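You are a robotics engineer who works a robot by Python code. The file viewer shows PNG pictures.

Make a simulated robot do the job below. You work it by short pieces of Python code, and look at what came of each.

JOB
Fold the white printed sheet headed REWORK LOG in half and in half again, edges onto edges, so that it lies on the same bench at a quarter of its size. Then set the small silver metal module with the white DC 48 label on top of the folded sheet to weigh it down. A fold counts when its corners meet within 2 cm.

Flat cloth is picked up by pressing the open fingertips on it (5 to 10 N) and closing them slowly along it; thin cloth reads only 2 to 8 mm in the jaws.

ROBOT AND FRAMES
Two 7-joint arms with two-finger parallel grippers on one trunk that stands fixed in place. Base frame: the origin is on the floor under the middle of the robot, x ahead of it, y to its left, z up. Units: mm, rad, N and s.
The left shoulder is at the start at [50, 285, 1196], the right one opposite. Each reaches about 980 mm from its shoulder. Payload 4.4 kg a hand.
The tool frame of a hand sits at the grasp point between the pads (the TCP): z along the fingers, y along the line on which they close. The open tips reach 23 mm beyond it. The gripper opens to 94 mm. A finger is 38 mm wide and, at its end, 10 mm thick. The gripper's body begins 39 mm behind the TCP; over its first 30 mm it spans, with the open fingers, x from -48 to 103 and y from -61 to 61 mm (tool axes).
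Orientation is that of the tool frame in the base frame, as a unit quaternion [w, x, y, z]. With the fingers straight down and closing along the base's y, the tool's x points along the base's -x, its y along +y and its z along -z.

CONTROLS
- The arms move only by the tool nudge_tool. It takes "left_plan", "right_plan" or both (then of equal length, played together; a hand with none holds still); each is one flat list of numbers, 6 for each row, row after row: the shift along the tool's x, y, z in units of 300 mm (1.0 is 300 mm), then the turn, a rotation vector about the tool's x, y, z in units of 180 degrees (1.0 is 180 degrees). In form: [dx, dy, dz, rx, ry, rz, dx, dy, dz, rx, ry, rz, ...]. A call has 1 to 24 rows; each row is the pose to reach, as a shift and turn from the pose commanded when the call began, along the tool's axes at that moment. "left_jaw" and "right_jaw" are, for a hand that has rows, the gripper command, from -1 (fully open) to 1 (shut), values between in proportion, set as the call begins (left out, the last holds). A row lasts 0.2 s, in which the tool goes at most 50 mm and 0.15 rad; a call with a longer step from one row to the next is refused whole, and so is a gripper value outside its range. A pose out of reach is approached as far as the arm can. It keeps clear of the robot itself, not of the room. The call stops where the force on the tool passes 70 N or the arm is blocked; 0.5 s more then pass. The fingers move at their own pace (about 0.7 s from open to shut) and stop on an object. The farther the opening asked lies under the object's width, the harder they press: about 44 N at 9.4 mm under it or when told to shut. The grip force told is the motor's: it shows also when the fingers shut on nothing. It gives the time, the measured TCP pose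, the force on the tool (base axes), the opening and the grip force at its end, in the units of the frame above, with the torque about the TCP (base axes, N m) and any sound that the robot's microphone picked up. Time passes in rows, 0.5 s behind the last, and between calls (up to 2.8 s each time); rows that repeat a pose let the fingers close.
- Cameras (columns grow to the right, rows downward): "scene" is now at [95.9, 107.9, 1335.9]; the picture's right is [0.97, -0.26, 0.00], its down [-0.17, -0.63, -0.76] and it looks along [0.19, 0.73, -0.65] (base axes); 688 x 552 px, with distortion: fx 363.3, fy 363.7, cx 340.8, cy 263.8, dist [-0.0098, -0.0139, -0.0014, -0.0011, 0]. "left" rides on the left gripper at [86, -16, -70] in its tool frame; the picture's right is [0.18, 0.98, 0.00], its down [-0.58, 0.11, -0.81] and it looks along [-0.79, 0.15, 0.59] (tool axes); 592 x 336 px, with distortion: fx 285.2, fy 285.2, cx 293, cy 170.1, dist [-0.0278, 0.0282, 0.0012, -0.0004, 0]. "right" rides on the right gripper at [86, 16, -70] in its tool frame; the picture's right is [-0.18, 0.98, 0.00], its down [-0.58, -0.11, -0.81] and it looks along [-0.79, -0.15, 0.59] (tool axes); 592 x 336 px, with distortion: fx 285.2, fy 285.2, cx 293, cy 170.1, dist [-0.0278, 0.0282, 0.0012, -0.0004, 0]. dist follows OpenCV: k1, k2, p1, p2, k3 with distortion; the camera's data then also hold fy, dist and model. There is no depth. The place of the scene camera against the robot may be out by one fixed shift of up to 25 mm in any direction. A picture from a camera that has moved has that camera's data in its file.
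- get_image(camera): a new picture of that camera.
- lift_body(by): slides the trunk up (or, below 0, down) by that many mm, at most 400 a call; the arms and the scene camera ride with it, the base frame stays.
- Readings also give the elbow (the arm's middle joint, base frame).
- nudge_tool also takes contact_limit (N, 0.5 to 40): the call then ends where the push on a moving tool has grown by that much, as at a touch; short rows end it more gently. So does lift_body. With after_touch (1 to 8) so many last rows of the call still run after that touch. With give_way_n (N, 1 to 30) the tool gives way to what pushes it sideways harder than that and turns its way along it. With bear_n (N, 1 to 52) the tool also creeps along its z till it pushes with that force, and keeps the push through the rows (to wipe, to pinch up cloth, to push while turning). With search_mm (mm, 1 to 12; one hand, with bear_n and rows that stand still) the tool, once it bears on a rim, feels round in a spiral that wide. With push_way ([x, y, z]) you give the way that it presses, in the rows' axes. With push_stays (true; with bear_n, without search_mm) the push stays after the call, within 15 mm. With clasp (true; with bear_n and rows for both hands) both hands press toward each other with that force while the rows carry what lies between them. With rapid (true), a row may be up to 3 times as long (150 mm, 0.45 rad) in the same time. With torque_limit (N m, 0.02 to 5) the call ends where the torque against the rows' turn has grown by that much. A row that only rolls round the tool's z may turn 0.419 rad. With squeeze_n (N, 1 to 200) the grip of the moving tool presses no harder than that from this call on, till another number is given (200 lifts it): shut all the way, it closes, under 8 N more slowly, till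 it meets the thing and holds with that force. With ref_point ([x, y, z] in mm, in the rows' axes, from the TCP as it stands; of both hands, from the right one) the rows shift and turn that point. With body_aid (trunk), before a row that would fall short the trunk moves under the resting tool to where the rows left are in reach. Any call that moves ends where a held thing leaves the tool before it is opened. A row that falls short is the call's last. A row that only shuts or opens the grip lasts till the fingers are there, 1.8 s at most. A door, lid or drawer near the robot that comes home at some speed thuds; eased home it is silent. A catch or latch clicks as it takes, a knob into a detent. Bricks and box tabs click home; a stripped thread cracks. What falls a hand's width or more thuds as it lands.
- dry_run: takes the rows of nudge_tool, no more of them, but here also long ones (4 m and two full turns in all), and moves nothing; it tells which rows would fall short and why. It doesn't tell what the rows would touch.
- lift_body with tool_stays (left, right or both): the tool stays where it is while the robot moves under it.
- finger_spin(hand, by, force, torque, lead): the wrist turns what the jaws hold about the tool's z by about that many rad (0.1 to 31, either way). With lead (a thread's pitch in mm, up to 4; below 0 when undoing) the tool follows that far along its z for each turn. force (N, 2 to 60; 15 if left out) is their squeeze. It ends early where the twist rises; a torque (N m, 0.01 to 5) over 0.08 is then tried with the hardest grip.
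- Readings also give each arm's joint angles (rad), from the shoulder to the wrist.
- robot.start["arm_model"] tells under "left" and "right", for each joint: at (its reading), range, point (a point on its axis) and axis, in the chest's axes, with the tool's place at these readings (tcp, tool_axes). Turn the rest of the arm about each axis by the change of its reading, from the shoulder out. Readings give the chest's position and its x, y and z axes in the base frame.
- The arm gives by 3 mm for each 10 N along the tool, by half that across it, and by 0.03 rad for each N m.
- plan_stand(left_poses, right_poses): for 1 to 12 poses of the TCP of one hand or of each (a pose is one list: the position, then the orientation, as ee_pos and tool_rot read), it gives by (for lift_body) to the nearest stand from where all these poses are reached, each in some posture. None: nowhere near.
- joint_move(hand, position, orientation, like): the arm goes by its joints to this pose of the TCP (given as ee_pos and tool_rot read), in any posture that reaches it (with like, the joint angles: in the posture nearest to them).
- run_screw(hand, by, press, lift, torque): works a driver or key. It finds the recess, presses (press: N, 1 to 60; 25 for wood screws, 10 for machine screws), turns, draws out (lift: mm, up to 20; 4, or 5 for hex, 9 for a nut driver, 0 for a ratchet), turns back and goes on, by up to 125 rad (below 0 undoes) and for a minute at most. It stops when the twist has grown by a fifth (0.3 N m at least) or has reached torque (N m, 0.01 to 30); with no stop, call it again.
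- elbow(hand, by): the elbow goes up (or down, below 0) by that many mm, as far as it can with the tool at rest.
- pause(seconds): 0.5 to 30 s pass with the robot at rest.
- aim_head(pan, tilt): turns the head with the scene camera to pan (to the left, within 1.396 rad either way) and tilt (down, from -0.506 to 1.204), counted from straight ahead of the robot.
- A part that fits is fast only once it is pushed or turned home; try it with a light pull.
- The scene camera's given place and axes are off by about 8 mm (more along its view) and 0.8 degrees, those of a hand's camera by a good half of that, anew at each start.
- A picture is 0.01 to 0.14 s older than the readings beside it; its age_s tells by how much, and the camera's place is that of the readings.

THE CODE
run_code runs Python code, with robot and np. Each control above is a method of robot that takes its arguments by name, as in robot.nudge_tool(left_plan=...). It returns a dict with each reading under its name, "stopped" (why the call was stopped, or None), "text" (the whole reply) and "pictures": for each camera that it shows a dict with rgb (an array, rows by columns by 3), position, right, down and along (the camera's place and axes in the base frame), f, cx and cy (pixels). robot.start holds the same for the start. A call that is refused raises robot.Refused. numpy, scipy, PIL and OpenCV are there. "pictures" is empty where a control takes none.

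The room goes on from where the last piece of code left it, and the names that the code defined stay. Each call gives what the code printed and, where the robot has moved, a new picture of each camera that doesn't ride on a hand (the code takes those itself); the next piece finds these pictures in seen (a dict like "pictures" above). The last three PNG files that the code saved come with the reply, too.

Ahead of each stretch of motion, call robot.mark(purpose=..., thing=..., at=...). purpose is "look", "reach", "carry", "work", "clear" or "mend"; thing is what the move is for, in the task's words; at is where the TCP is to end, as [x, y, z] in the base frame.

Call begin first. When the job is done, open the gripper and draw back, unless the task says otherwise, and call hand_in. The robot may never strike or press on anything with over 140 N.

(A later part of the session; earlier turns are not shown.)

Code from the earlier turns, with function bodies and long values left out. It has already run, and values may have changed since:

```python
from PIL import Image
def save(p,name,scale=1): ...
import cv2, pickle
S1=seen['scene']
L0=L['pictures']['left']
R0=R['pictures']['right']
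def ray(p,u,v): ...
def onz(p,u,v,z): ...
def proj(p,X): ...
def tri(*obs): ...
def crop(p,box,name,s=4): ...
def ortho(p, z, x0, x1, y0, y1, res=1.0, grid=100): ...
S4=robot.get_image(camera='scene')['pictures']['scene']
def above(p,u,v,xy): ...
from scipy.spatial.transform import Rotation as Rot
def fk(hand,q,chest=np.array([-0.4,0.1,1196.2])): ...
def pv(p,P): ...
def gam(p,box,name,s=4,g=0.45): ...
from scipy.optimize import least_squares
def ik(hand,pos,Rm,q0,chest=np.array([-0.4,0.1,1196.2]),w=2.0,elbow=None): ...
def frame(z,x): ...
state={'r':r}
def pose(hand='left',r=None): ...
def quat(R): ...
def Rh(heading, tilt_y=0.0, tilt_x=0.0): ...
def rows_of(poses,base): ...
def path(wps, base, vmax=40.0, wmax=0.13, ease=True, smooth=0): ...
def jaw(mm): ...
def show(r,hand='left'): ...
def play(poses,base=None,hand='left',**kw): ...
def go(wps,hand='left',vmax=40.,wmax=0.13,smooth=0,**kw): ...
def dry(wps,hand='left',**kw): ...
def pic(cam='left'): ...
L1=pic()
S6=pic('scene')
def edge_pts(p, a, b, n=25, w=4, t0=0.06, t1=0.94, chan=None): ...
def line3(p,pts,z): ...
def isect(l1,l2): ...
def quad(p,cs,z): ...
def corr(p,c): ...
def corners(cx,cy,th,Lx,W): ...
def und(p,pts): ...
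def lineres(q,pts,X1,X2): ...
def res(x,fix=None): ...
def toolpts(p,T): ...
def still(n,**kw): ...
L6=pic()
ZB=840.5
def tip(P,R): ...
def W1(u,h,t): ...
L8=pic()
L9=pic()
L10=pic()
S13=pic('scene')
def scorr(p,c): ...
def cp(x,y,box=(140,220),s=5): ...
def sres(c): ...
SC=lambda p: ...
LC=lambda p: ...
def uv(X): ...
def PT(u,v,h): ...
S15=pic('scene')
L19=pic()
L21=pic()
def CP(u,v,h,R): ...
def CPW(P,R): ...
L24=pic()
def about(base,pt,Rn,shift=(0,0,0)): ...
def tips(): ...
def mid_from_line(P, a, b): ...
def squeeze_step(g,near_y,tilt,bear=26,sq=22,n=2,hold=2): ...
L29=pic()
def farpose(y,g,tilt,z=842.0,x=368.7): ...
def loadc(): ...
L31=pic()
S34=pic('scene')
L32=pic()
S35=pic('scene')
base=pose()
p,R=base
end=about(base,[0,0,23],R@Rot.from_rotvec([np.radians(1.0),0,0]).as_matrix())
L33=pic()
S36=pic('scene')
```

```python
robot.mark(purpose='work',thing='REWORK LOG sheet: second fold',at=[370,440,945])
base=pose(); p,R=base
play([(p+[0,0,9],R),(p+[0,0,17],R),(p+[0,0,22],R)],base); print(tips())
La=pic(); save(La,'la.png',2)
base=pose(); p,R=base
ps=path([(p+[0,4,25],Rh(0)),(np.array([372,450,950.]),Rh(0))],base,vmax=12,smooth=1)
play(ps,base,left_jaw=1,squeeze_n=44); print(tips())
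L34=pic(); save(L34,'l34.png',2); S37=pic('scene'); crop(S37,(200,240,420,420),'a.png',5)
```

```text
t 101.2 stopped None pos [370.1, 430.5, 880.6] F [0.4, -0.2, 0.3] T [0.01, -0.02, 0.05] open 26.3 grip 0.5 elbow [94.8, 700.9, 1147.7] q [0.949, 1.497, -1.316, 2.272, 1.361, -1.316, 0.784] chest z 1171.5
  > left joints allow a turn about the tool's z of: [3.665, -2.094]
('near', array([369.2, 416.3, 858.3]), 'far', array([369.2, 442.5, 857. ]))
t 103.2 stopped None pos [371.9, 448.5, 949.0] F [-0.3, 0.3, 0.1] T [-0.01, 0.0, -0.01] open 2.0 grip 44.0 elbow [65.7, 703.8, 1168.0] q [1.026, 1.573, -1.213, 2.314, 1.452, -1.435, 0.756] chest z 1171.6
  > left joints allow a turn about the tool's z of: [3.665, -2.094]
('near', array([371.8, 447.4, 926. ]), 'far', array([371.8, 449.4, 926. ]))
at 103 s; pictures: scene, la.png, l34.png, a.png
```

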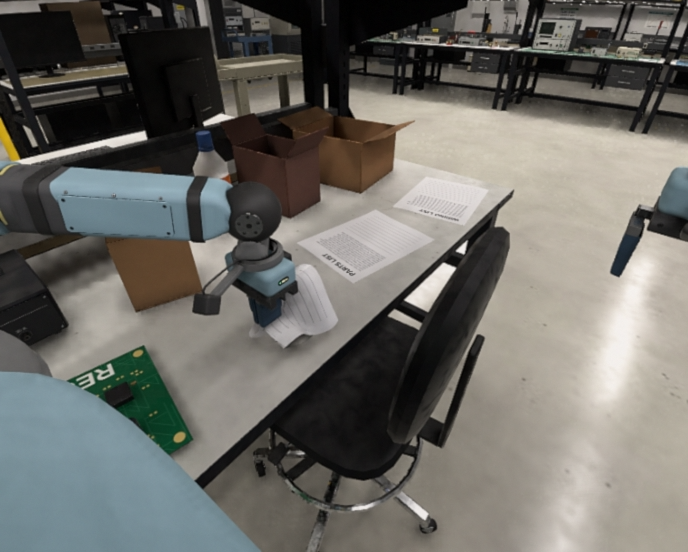

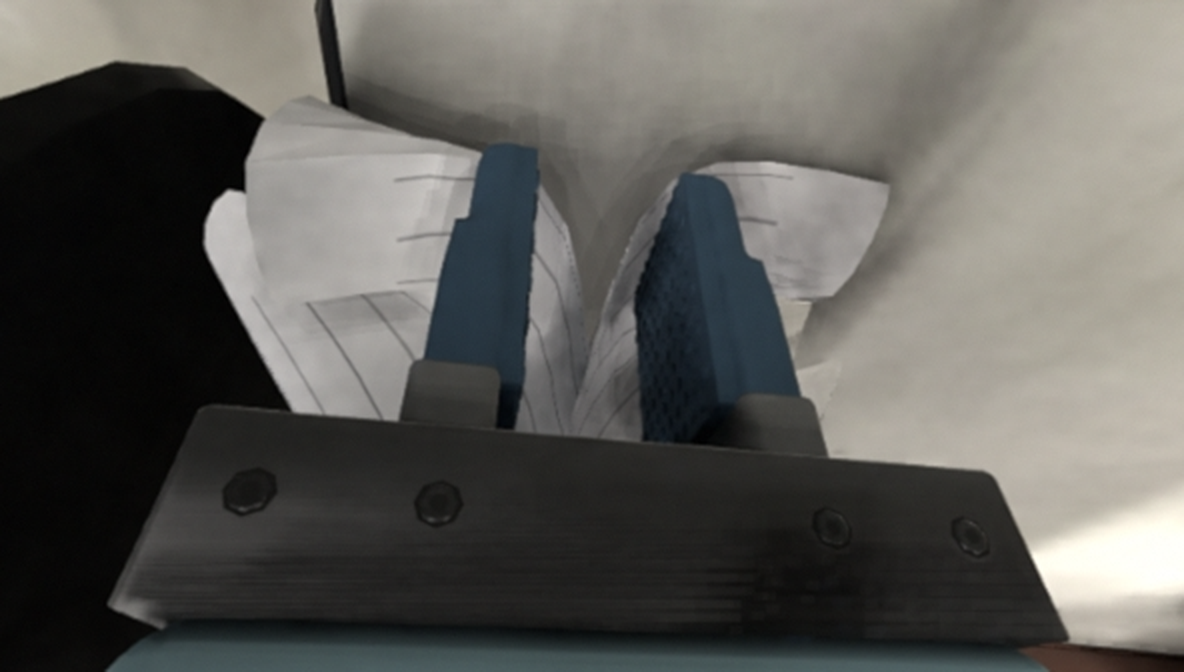

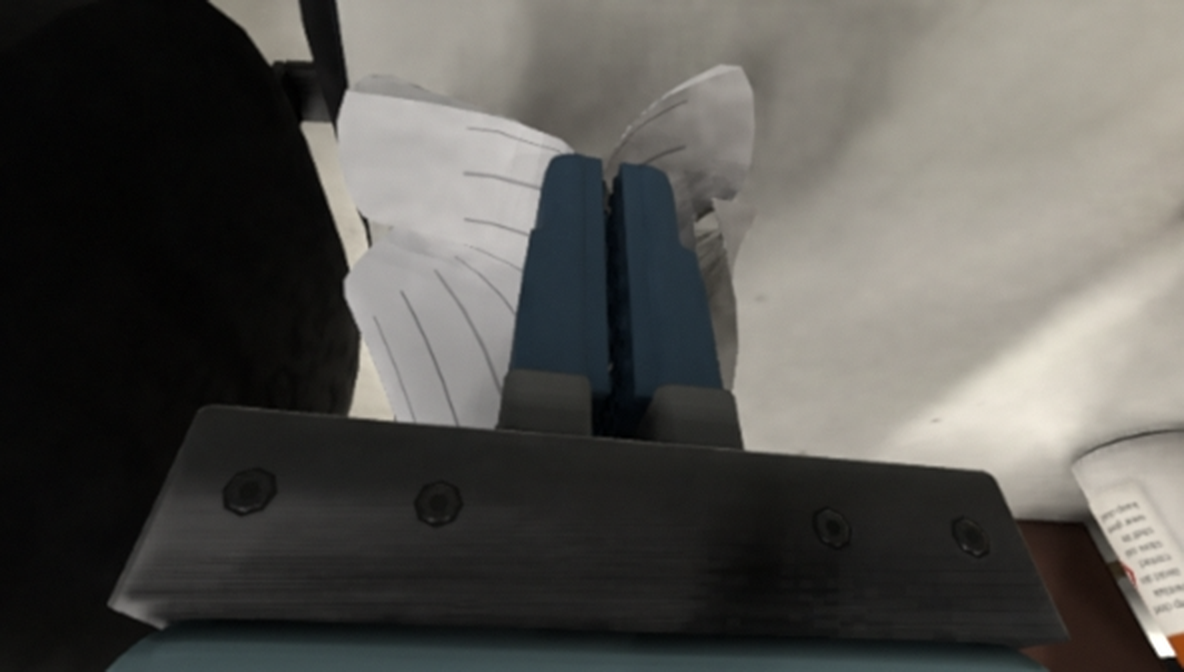

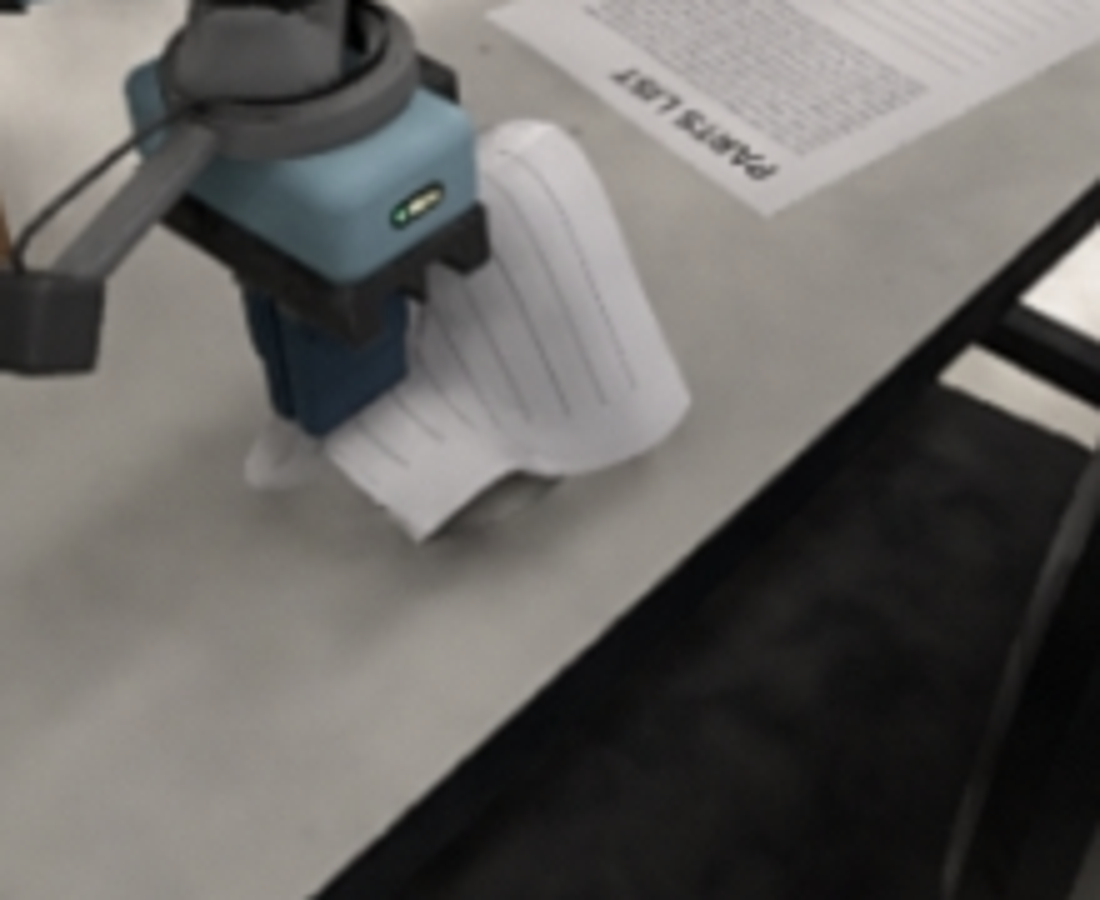

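```python
crop(S37,(235,250,355,360),'a.png',9); crop(L34,(150,15,410,225),'b.png',4)
B2=(200,240)
for nm,h,s in (('near hinge end',(174,45),(420,542)),('far hinge end',(368,33),(250,482)),('near open corner',(197,208),(690,402)),('near notch',(185,111),(520,470))):
    X,e=tri((LC(L34),*h),(SC(S37),*cp(*s,B2))); p,R=L34['tool']; print(nm,X,'tool',R.T@(X-p),e)
```

```text
near hinge end [356.72 396.65 909.27] tool [ 15.33 -51.6   40.  ] [array([-0.2, -3. ]), array([ 0.4, -0.7])]
far hinge end [354.66 484.47 874.86] tool [16.72 36.36 74.06] [array([-0.3,  1. ]), array([-0.2,  0.2])]
near open corner [470.33 390.55 907.74] tool [-98.25 -58.37  41.1 ] [array([ -9.7, -20.5]), array([-1. , -9.7])]
near notch [397.32 396.2  906.16] tool [-25.27 -52.28  42.95] [array([0. , 0.4]), array([-0. ,  0.1])]
at 103 s; pictures: a.png, b.png
```

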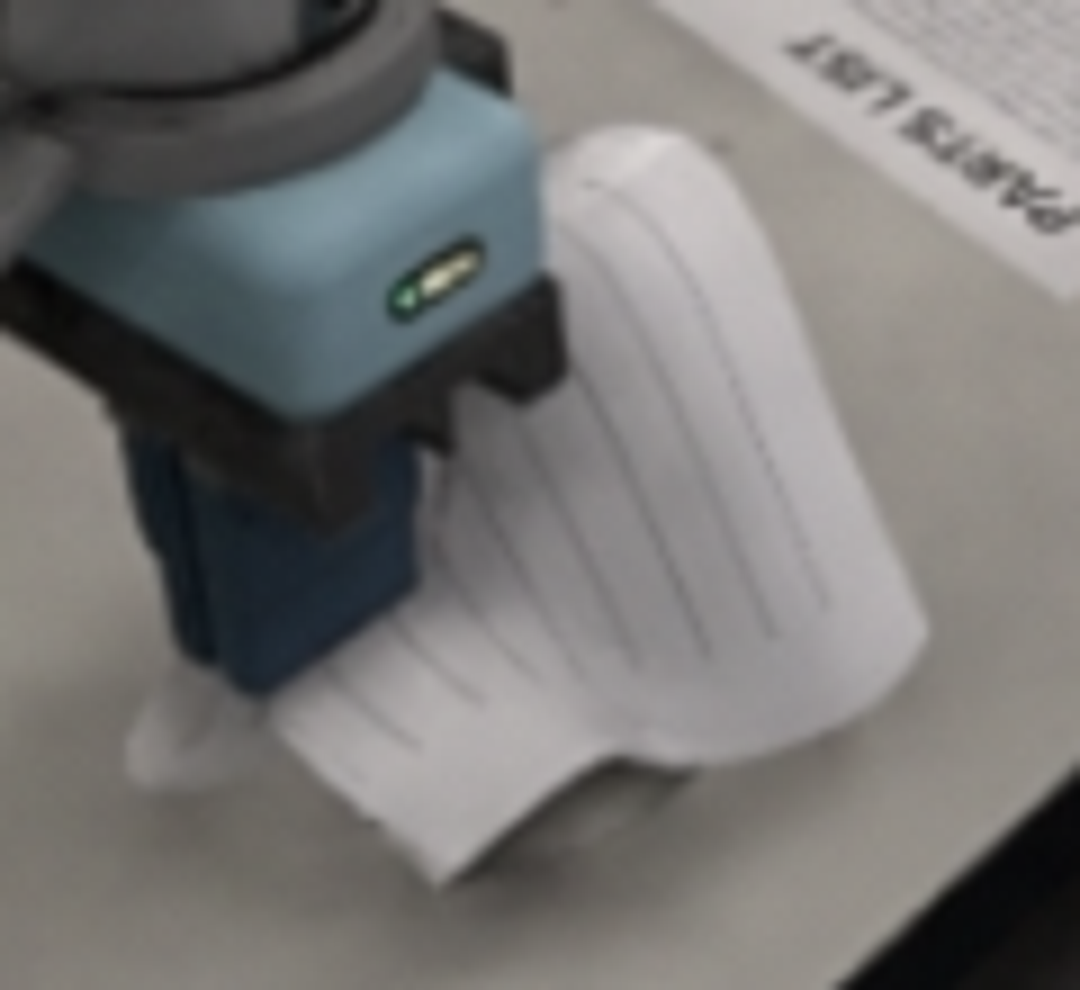

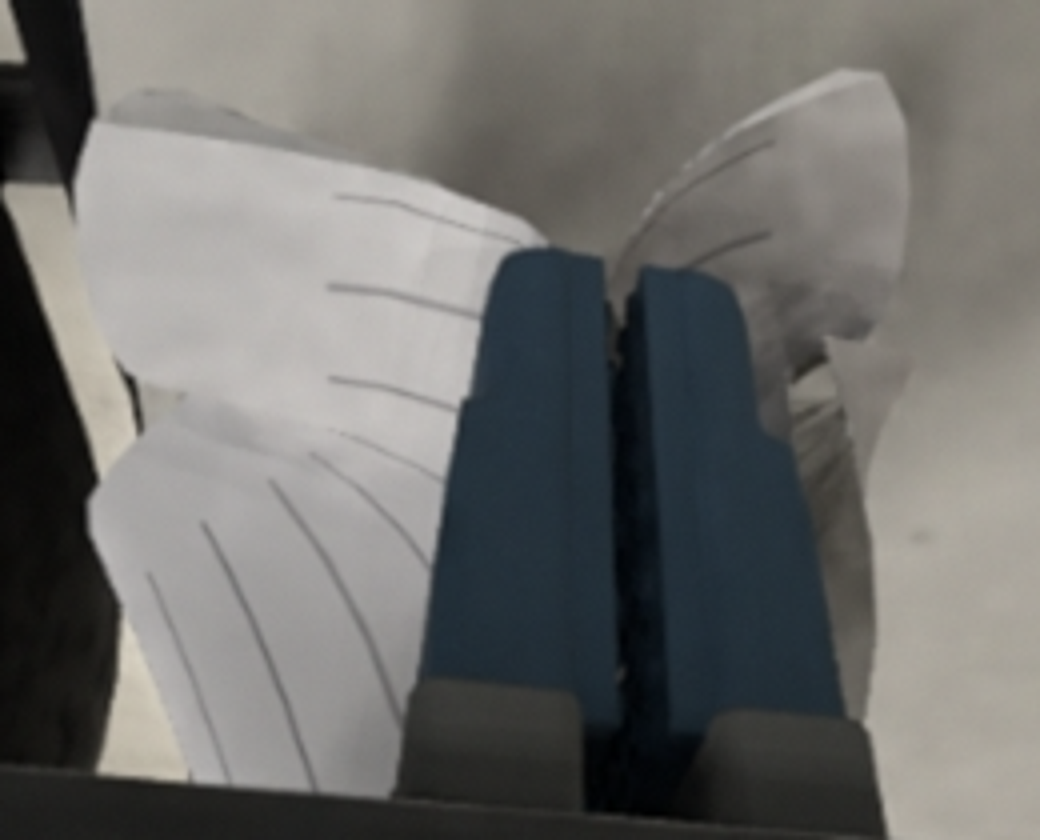

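```python
def W2(y,h,t,x=372): return tip([x,y,ZB+h],Rh(0,tilt_x=t))
wps=[W2(442,84,35),W2(440,72,62),W2(448,48,60),W2(458,28,53),W2(464,17,47)]
dry(wps)
q=np.array(state['r']['left_joint angles'])
for p,R in wps:
    q,e=ik('left',p,R,q,np.array(state['r']['chest position'])); print(q,round(e,2),fk('left',q,np.array(state['r']['chest position']))[2][[3,5]].round().ravel())
robot.mark(purpose='work',thing='REWORK LOG sheet: lay the second fold down',at=[float(x) for x in wps[-1][0]])
go(wps,vmax=12,wmax=0.11,smooth=1)
L35=pic(); save(L35,'l35.png',2); S38=pic('scene'); crop(S38,(200,260,420,440),'a.png',5)
```

```text
every row is in reach
[ 1.05  1.7  -1.36  2.15  2.08 -1.07  0.22] 0.02 [  22.  704. 1193.  372.  548. 1076.]
[ 1.02  1.67 -1.52  1.98  2.66 -1.07 -0.3 ] 0.02 [  32.  705. 1184.  372.  603.  999.]
[ 1.    1.65 -1.54  1.95  2.63 -1.05 -0.33] 0.0 [  38.  705. 1180.  372.  608.  981.]
[ 0.99  1.65 -1.53  1.95  2.49 -1.01 -0.26] 0.0 [  39.  705. 1180.  372.  606.  980.]
[ 0.99  1.65 -1.52  1.97  2.36 -0.98 -0.17] 0.0 [  39.  705. 1180.  372.  599.  984.]
t 106.8 stopped None pos [372.1, 481.3, 875.5] F [0.3, -0.4, 7.8] T [-0.26, -0.06, -0.02] open 2.3 grip 44.1 elbow [37.6, 702.6, 1182.0] q [0.901, 1.655, -1.436, 1.965, 2.382, -0.981, -0.194] chest z 1171.2
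  > left joints allow a turn about the tool's z of: [2.793, -3.142]
at 107 s; pictures: scene, l35.png, a.png
```

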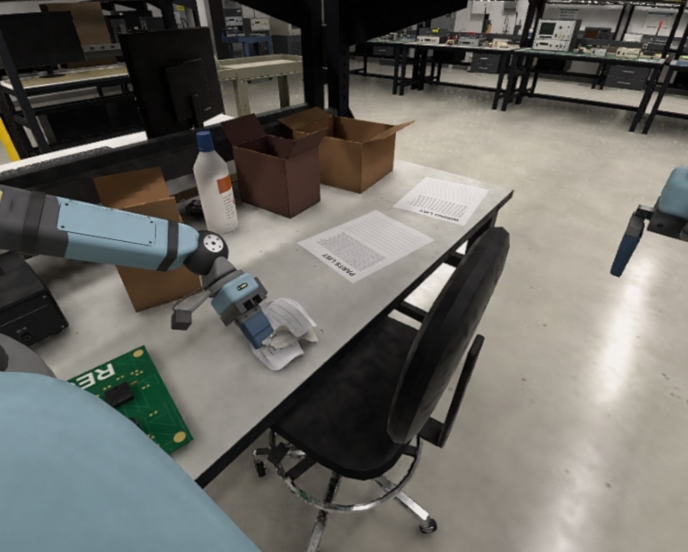

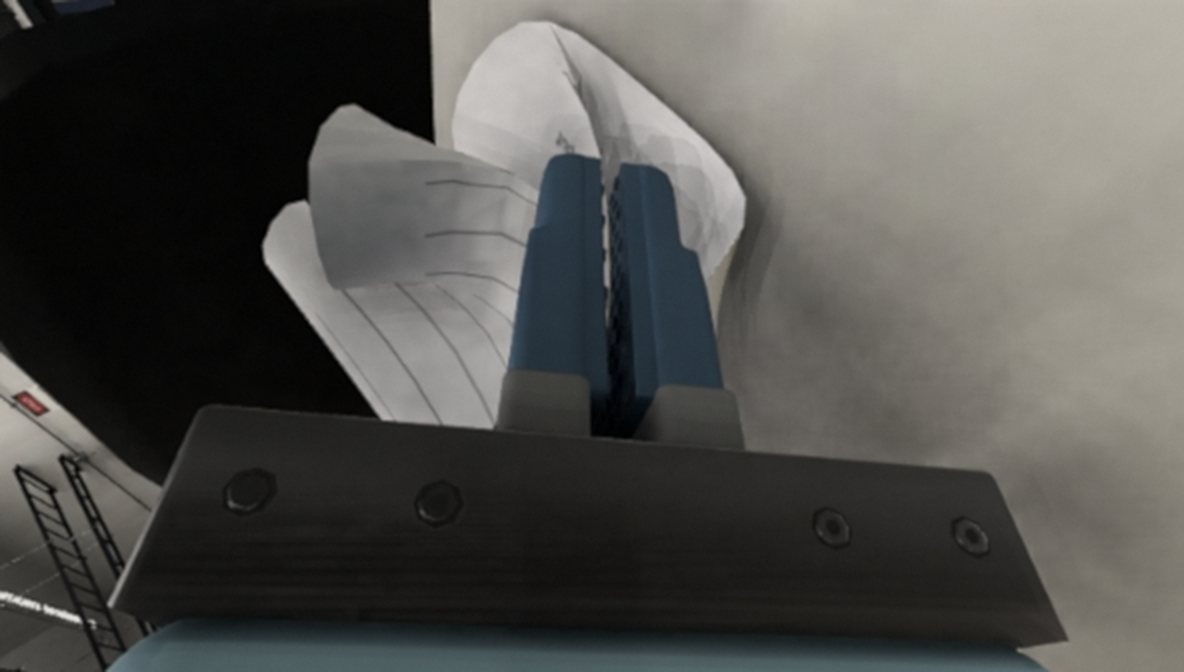

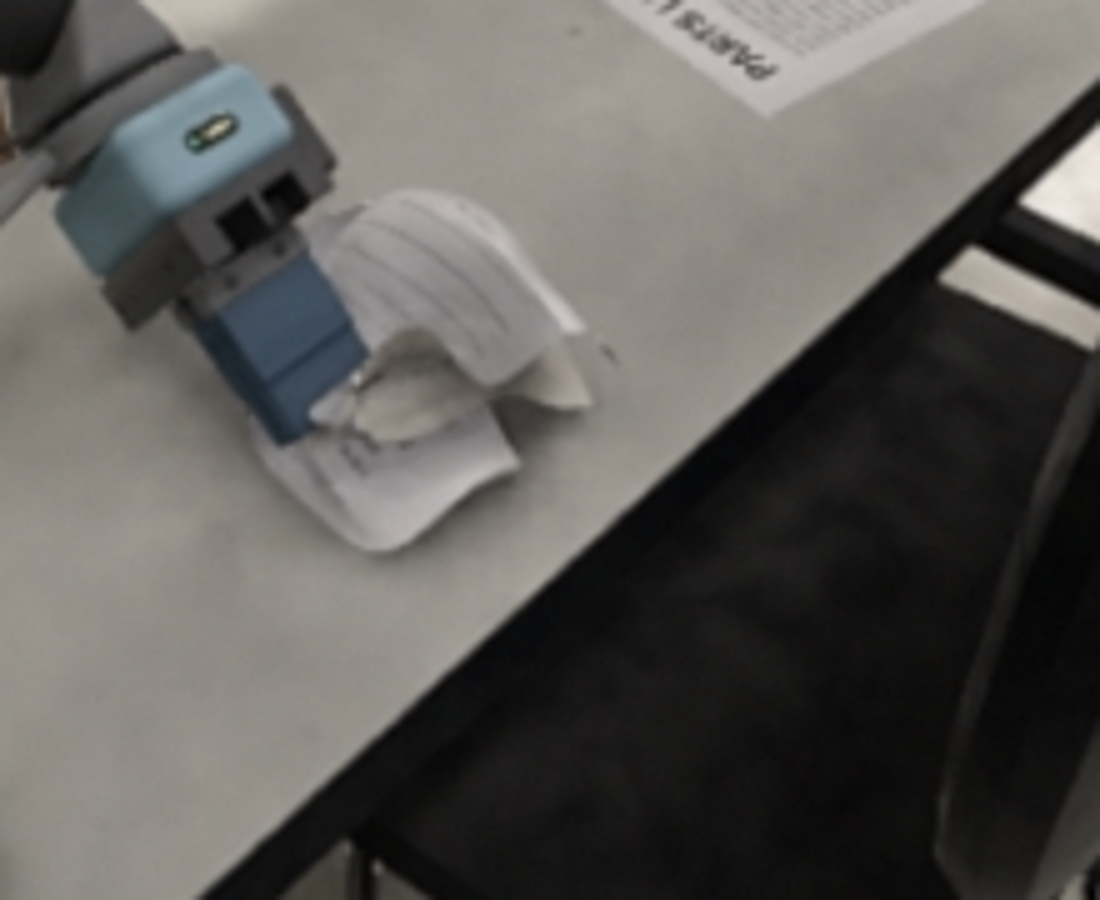

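```python
crop(S38,(235,285,335,380),'a.png',10); gam(L35,(120,0,400,215),'b.png',4,1.6)
```

```text
at 107 s; pictures: a.png, b.png
```

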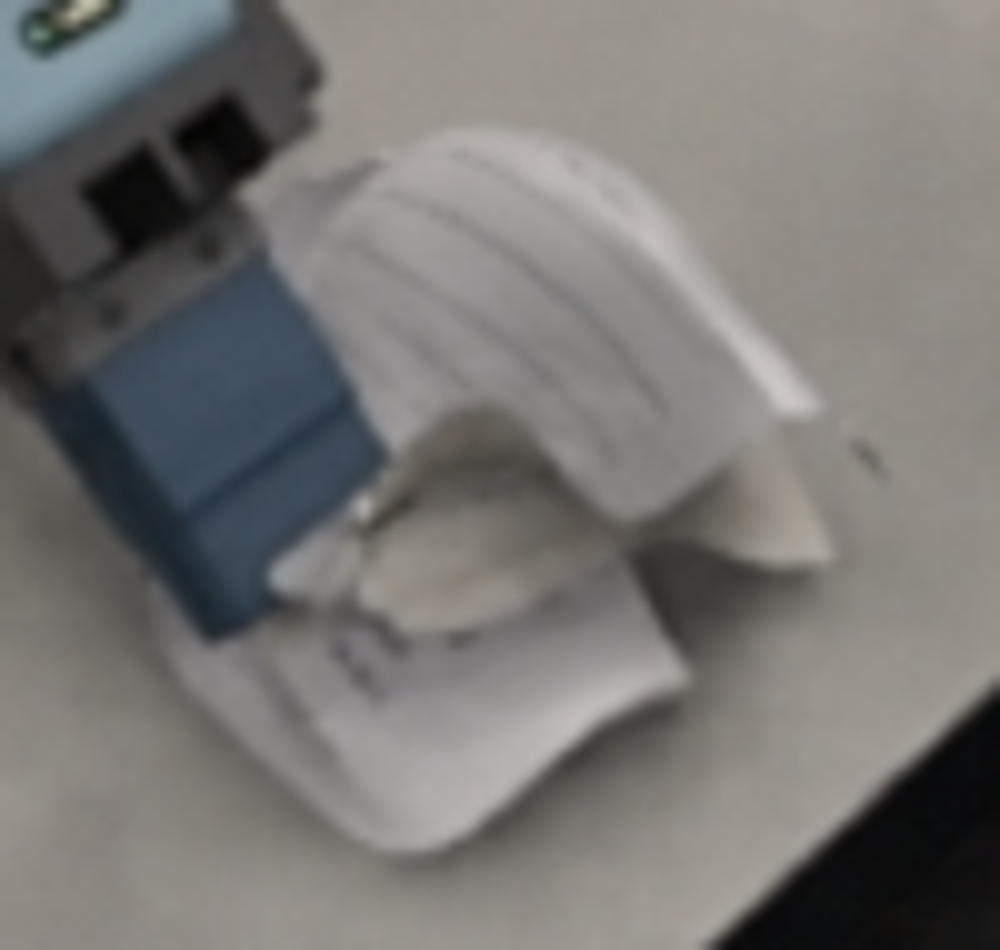

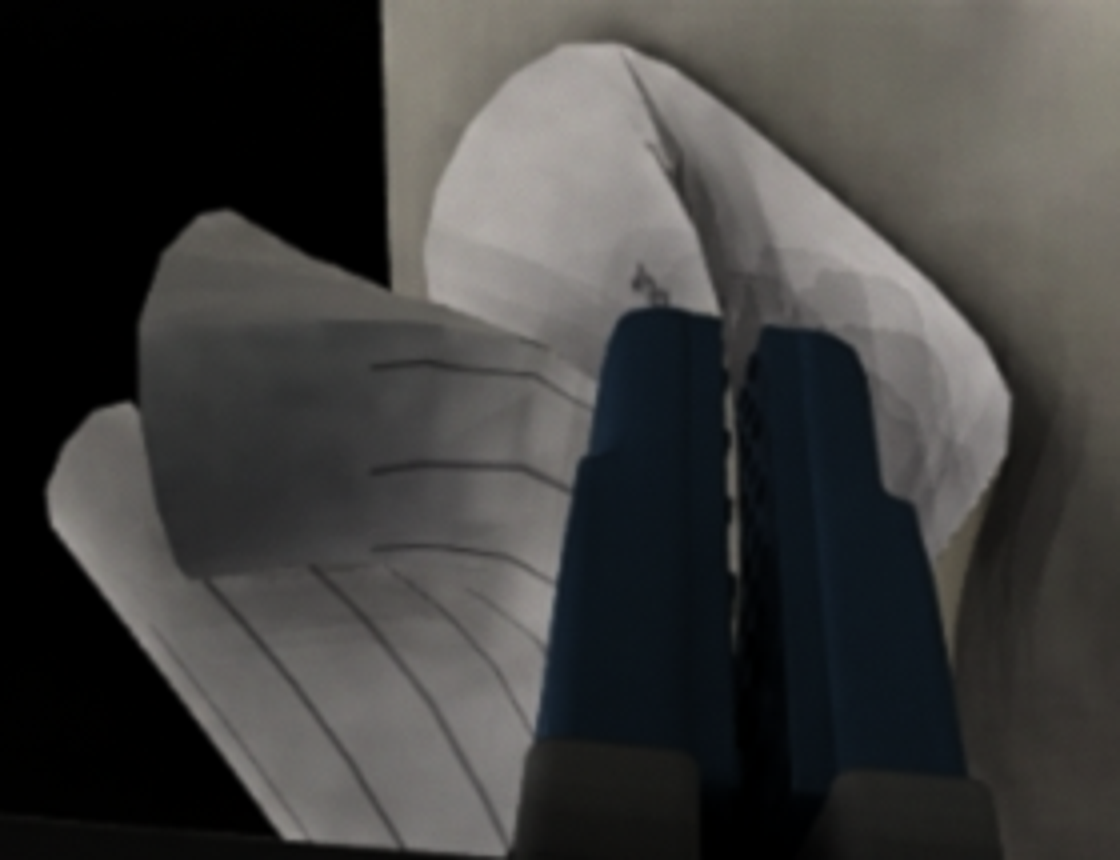

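```python
wps=[W2(456,40,50),W2(450,75,45),W2(450,100,30)]
robot.mark(purpose='mend',thing='REWORK LOG sheet: free the squashed flap',at=[float(x) for x in wps[-1][0]])
go(wps,vmax=16,wmax=0.11,smooth=1)
L36=pic(); save(L36,'l36.png',2); S39=pic('scene'); crop(S39,(225,250,355,370),'a.png',8)
```

```text
t 108.9 stopped None pos [372.4, 460.4, 958.4] F [0.3, 0.5, -0.5] T [-0.01, -0.02, 0.01] open 1.6 grip 44.3 elbow [19.2, 705.0, 1200.0] q [0.956, 1.712, -1.213, 2.173, 1.997, -1.119, 0.312] chest z 1171.9
  > left joints allow a turn about the tool's z of: [3.316, -2.618]
at 109 s; pictures: scene, l36.png, a.png
```

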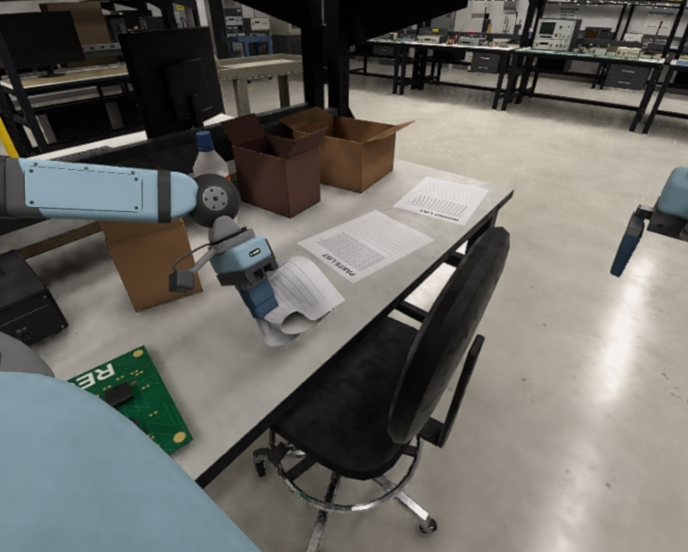

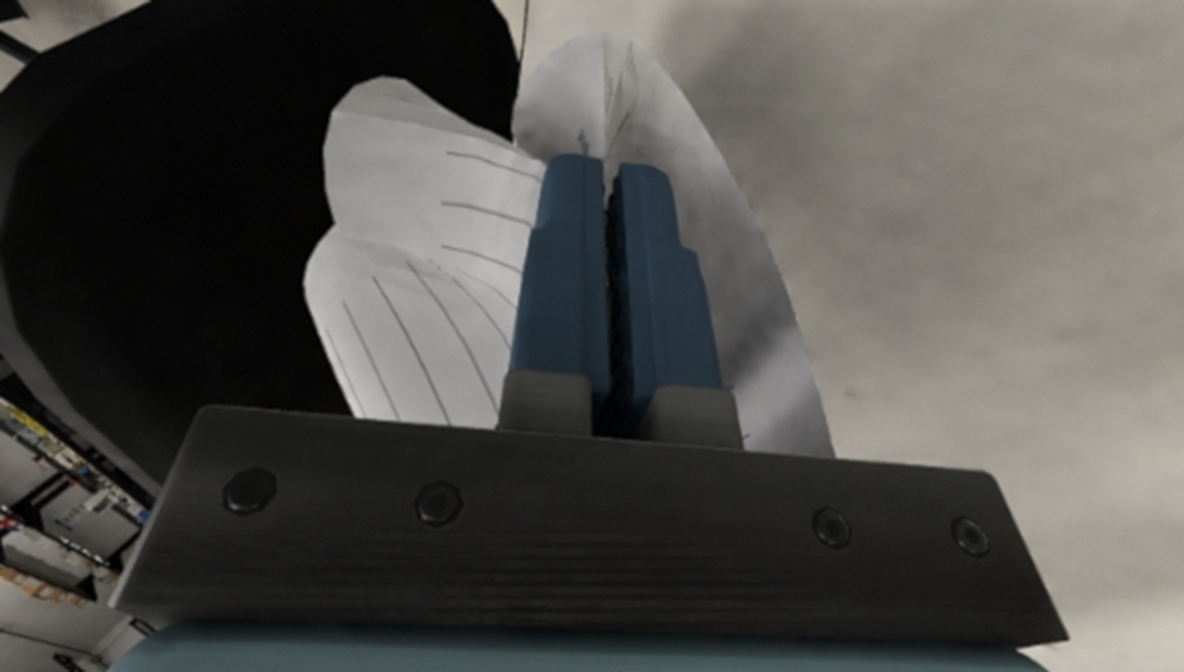

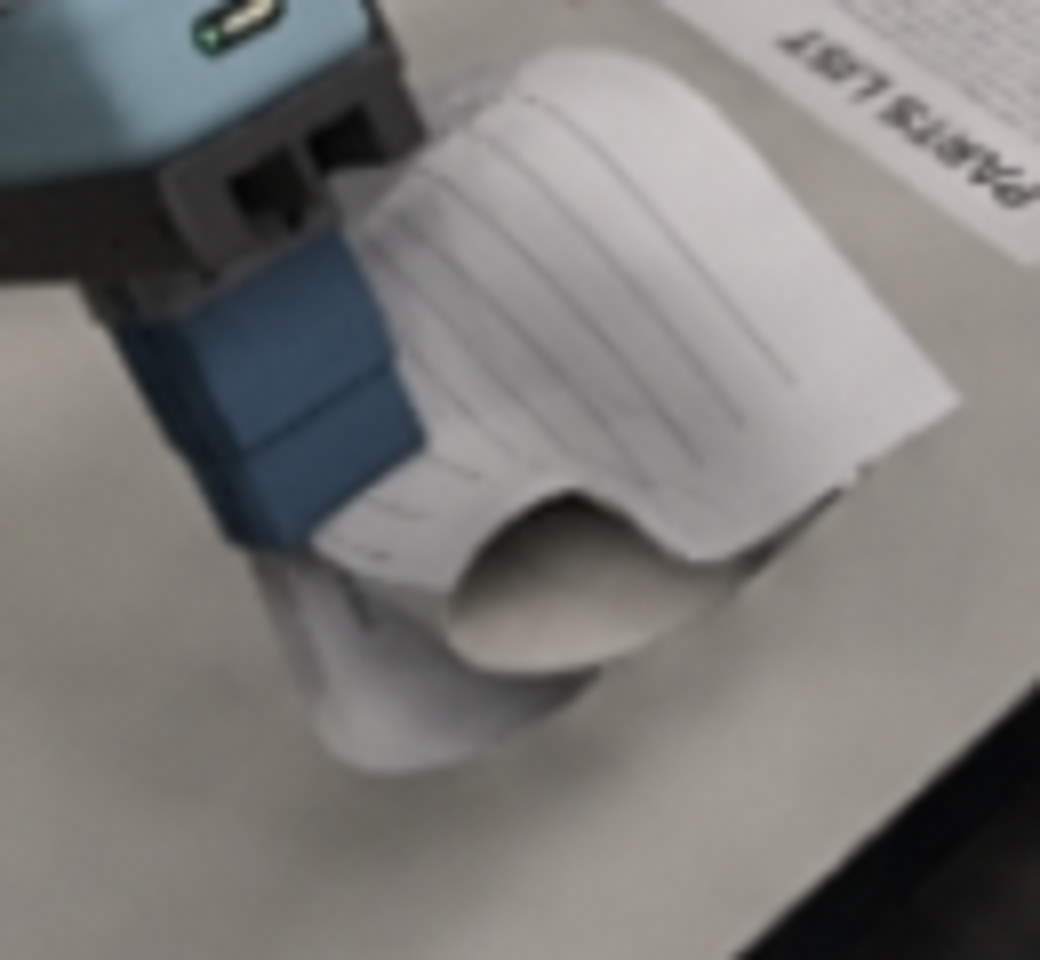

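```python
c=lambda x,y,o,s:(o[0]+(x+.5)/s-.5,o[1]+(y+.5)/s-.5)
print('top front-left',tri((LC(L9),*c(415,725,(0,185),9)),(SC(S6),*c(265,402,(165,180),12)),(LC(L19),*c(290,335,(490,235),9)),(LC(L8),*c(455,460,(100,140),10))))
print('bottom front-left',onz(LC(L9),*c(487,577,(0,185),9),841),onz(LC(L19),*c(250,165,(490,235),9),841),onz(LC(L8),*c(582,385,(100,140),10),841))
for z in (875,885): print('top',z,[onz(SC(S6),*c(*q_,(165,180),12),z).round() for q_ in ((265,402),(370,312),(455,395),(420,315))])
print('bottle top',tri((SC(S15),*c(305,62,(165,125),8)),(SC(S1),74.5,122.5),(SC(S6),207,142)))
print('bottle base',[onz(SC(S13),*q_,841).round() for q_ in ((208,229),(224,233),(237,224))],[onz(LC(L6),a/2,b/2,841).round() for a,b in ((148,378),(180,367),(230,378),(272,402))])
print('red box',onz(SC(S13),290,215,841),onz(SC(S13),243,201,841),onz(SC(S13),320,202,841),onz(LC(L1),36,95,841),onz(LC(L1),71,171,841))
Image.fromarray(ortho(SC(S13),841,200,1000,600,1300,0.8,100)).save('a.png')
gam(S13,(80,90,340,320),'b.png',4,0.55); gam(S4,(130,250,430,400),'c.png',4,0.5)
```

```text
top front-left (array([ 551.58, 1017.87,  870.38]), [array([-0.8,  1.6]), array([ 1.2, -0.2]), array([ 0.8, -1.3]), array([0.7, 0.3])])
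bottom front-left [ 552.7  1017.83  841.  ] [ 551.48 1027.48  841.  ] [ 559.12 1032.    841.  ]
top 875 [array([ 545., 1011.,  875.]), array([ 587., 1034.,  875.]), array([576., 979., 875.]), array([ 594., 1023.,  875.])]
top 885 [array([536., 991., 885.]), array([ 577., 1014.,  885.]), array([566., 961., 885.]), array([ 584., 1003.,  885.])]
bottle top (array([ 524.78,  789.83, 1119.81]), [array([ 1.1, -0.7]), array([0.2, 1.1]), array([-1.1, -0.3])])
bottle base [array([544., 910., 841.]), array([560., 859., 841.]), array([611., 873., 841.])] [array([621., 882., 841.]), array([600., 857., 841.]), array([571., 859., 841.]), array([544., 883., 841.])]
red box [740.43 799.86 841.  ] [711.07 977.1  841.  ] [856.98 791.67 841.  ] [730.57 786.43 841.  ] [715.54 983.42 841.  ]
at 109 s; pictures: a.png, b.png, c.png
```

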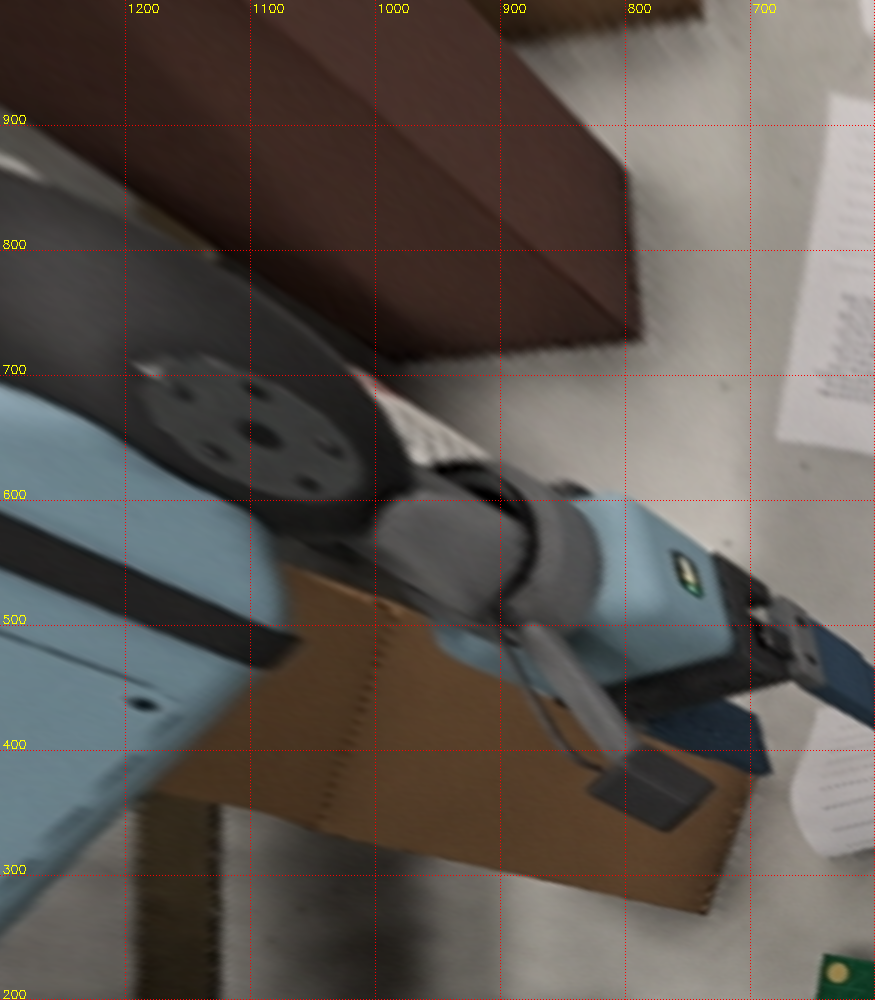

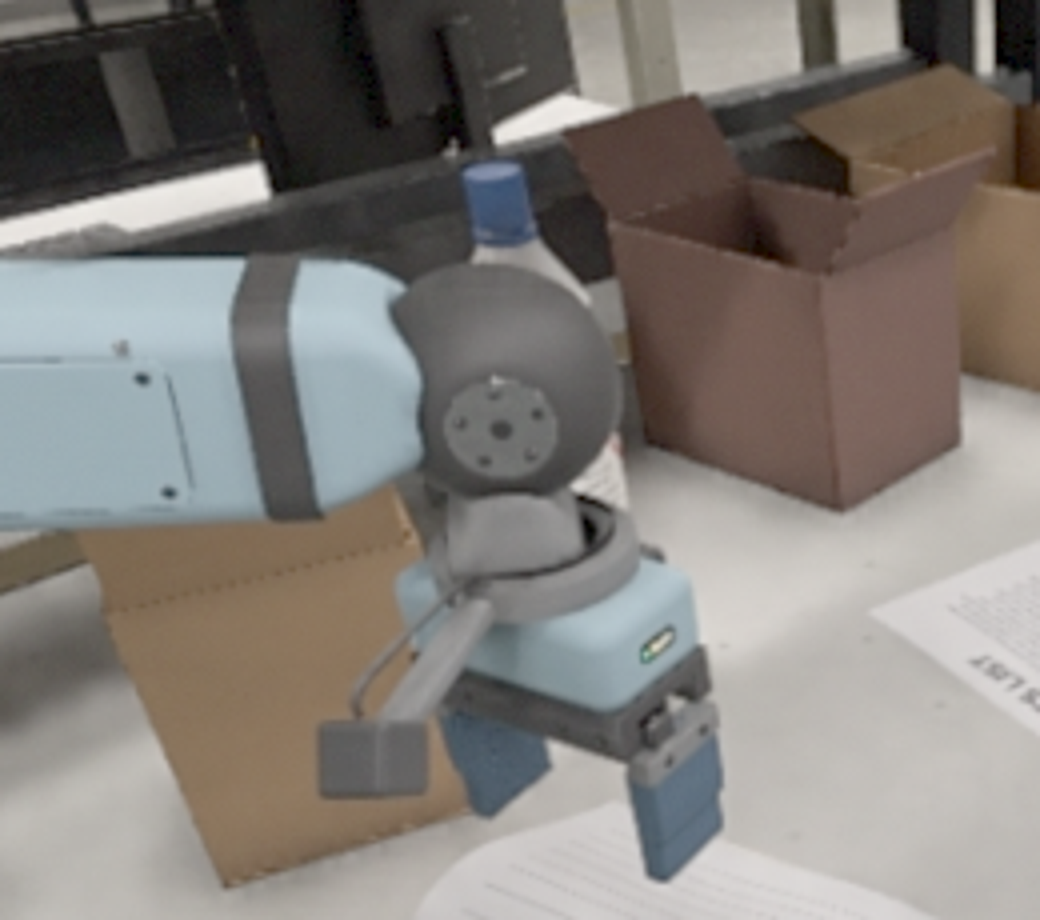

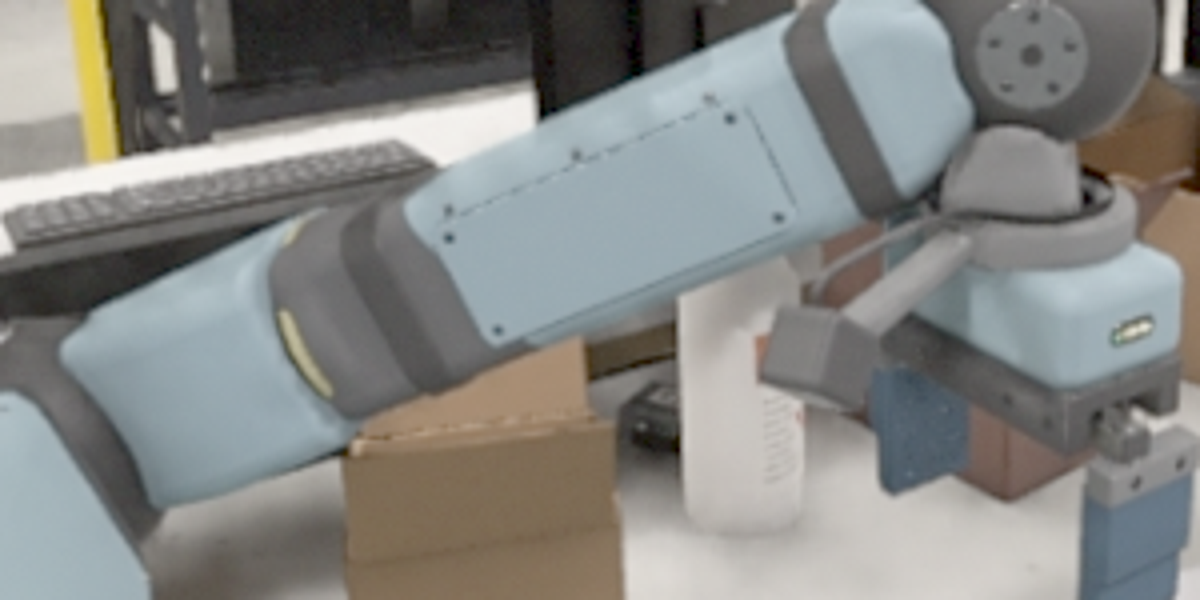

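```python
G=np.stack(np.meshgrid(np.arange(280,900,6.),np.arange(80,330,5.),np.arange(780,1120,5.),indexing='ij'),-1).reshape(-1,3)
keep=np.ones(len(G),bool)
def floorish(p):
    im=p['rgb'].astype(float); r_,g_,b_=im[...,0],im[...,1],im[...,2]
    return (im.mean(2)>125)&(r_-b_>5)&(np.abs(r_-g_)<14)
polyS=np.array([(497,225),(510,232),(508,255),(478,335),(485,336),(446,448),(418,436),(402,446),(386,436),(390,380),(415,310),(455,255)],np.int32)
m=cv2.dilate(cv2.fillPoly(np.zeros((552,688),'u1'),[polyS],1),np.ones((5,5),'u1')); u,v,ok=pv(SC(S39),G); ins=np.zeros(len(G),bool); ins[ok]=m[v[ok].astype(int),u[ok].astype(int)]>0; keep&=ins
for p in (LC(L0),R0,LC(L10),LC(L19),LC(L21),LC(L24),LC(L29),LC(L31),LC(L33),LC(L34),LC(L35),LC(L36)):
    m=cv2.erode(floorish(p).astype('u1'),np.ones((7,7),'u1')); 
    u,v,ok=pv(p,G); free=np.zeros(len(G),bool); free[ok]=m[v[ok].astype(int),u[ok].astype(int)]>0
    keep&=~free
CH=G[keep]
for x in np.arange(280,640,24):
    h=CH[np.abs(CH[:,0]-x)<4]
    if len(h):
        top=h[h[:,2]>h[:,2].max()-30]; print(x,'z',h[:,2].min(),h[:,2].max(),'y top',top[:,1].min(),top[:,1].max(),'y all',h[:,1].min(),h[:,1].max())
print(state['r']['right_ee_pos'],state['r']['right_joint angles'])
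```

```text
280 z 1025.0 1115.0 y top 120.0 170.0 y all 120.0 170.0
304 z 980.0 1115.0 y top 125.0 180.0 y all 125.0 185.0
328 z 930.0 1115.0 y top 130.0 190.0 y all 130.0 200.0
352 z 880.0 1115.0 y top 135.0 195.0 y all 135.0 210.0
376 z 830.0 1115.0 y top 135.0 205.0 y all 135.0 225.0
400 z 785.0 1115.0 y top 145.0 205.0 y all 140.0 240.0
424 z 780.0 1115.0 y top 150.0 210.0 y all 145.0 250.0
448 z 780.0 1115.0 y top 155.0 215.0 y all 150.0 265.0
472 z 780.0 1115.0 y top 160.0 215.0 y all 155.0 275.0
496 z 780.0 1115.0 y top 160.0 215.0 y all 160.0 290.0
520 z 780.0 1115.0 y top 165.0 210.0 y all 160.0 300.0
544 z 780.0 1110.0 y top 175.0 215.0 y all 165.0 305.0
568 z 780.0 1100.0 y top 180.0 220.0 y all 170.0 315.0
592 z 780.0 1085.0 y top 185.0 220.0 y all 175.0 320.0
616 z 780.0 1075.0 y top 190.0 215.0 y all 180.0 325.0
[576.2, 12.7, 1111.4] [1.541, 0.218, -1.288, 1.555, -1.606, 1.845, -1.812]
at 109 s; pictures: none, as the robot has not moved
```

```python
def tang(p,a,b,inside):
    n=np.cross(ray(p,*a),ray(p,*b)); n/=np.linalg.norm(n)
    if n@ray(p,*inside)>0: n=-n
    return n,n@p['position']
h2=lambda L:[(x/2,y/2) for x,y in L]
sil=[(SC(S39),[(386,436),(389,385),(410,320),(450,258),(478,233),(497,226),(510,232),(508,255)],(450,320)),
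     (SC(S39),[(386,436),(402,446),(416,438)],(420,380)),
     (SC(S39),[(416,438),(470,345),(508,255)],(450,320)),
     (LC(L29),h2([(0,170),(100,112),(165,107),(255,148)]),(60,130)),
     (LC(L34),h2([(210,0),(250,35),(275,70)]),(60,100)),(LC(L34),h2([(335,210),(358,320),(350,410)]),(60,100)),
     (LC(L36),h2([(110,0),(20,60),(0,130)]),(100,100)),(LC(L36),h2([(0,290),(60,410),(150,510)]),(100,100)),
     (LC(L35),h2([(0,345),(80,435),(160,485)]),(100,100)),
     (LC(L0),h2([(362,0),(390,150),(385,230),(365,290)]),(100,50)),(LC(L0),h2([(0,228),(25,255),(115,340)]),(100,50)),
     (R0,h2([(897,10),(905,110),(950,240),(995,315),(1052,328),(1132,290),(1184,240)]),(540,60))]
TP=[tang(p,L_[i],L_[i+1],ins) for p,L_,ins in sil for i in range(len(L_)-1)]
N=np.array([t[0] for t in TP]); D=np.array([t[1] for t in TP])
def chairpts(x):
    cx,cy,cz,a,b,t,t2,yaw,lean,pw=x; ang=np.linspace(0,2*np.pi,90); out=[]
    Rm=Rot.from_euler('zx',[yaw,lean]).as_matrix()
    for f in (1,.9,.7,.4,0):
        ex=f*a*np.sign(np.cos(ang))*np.abs(np.cos(ang))**(2/pw); ez=f*b*np.sign(np.sin(ang))*np.abs(np.sin(ang))**(2/pw)
        for sg in (-1,1): out.append(np.c_[ex,np.full_like(ex,sg*(t+t2*np.sqrt(1-f*f))),ez])
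    return np.concatenate(out)@Rm.T+[cx,cy,cz]
s=least_squares(lambda x:np.r_[(chairpts(x)@N.T).max(0)-D,(x[9]-2.5)*3],[600,210,860,200,150,12,20,0,0,2.5],loss='soft_l1',f_scale=3,x_scale=[1,1,1,1,1,1,1,.01,.01,.05])
print(s.x,np.abs(s.fun).round(0))
CHP=chairpts(s.x)
for x in (380,400,430,460,500,550,600):
    h=CHP[np.abs(CHP[:,0]-x)<12]
    if len(h): print(x,h[:,2].min().round(),h[:,2].max().round(),h[:,1].min().round(),h[:,1].max().round())
```

```text
[633.82 248.22 824.51 208.49 179.69  14.16  25.65   0.08   0.09   2.92] [3. 4. 9. 5. 2. 3. 0. 2. 6. 0. 1. 4. 1. 3. 1. 1. 1. 0. 2. 3. 4. 3. 1. 3. 1. 1. 1. 5. 2. 1. 3. 0. 3. 3. 6. 1.]
430 722.0 927.0 210.0 255.0
460 681.0 968.0 200.0 269.0
500 660.0 990.0 198.0 278.0
550 648.0 1000.0 198.0 284.0
600 644.0 1004.0 201.0 290.0
at 109 s; pictures: none, as the robot has not moved
```

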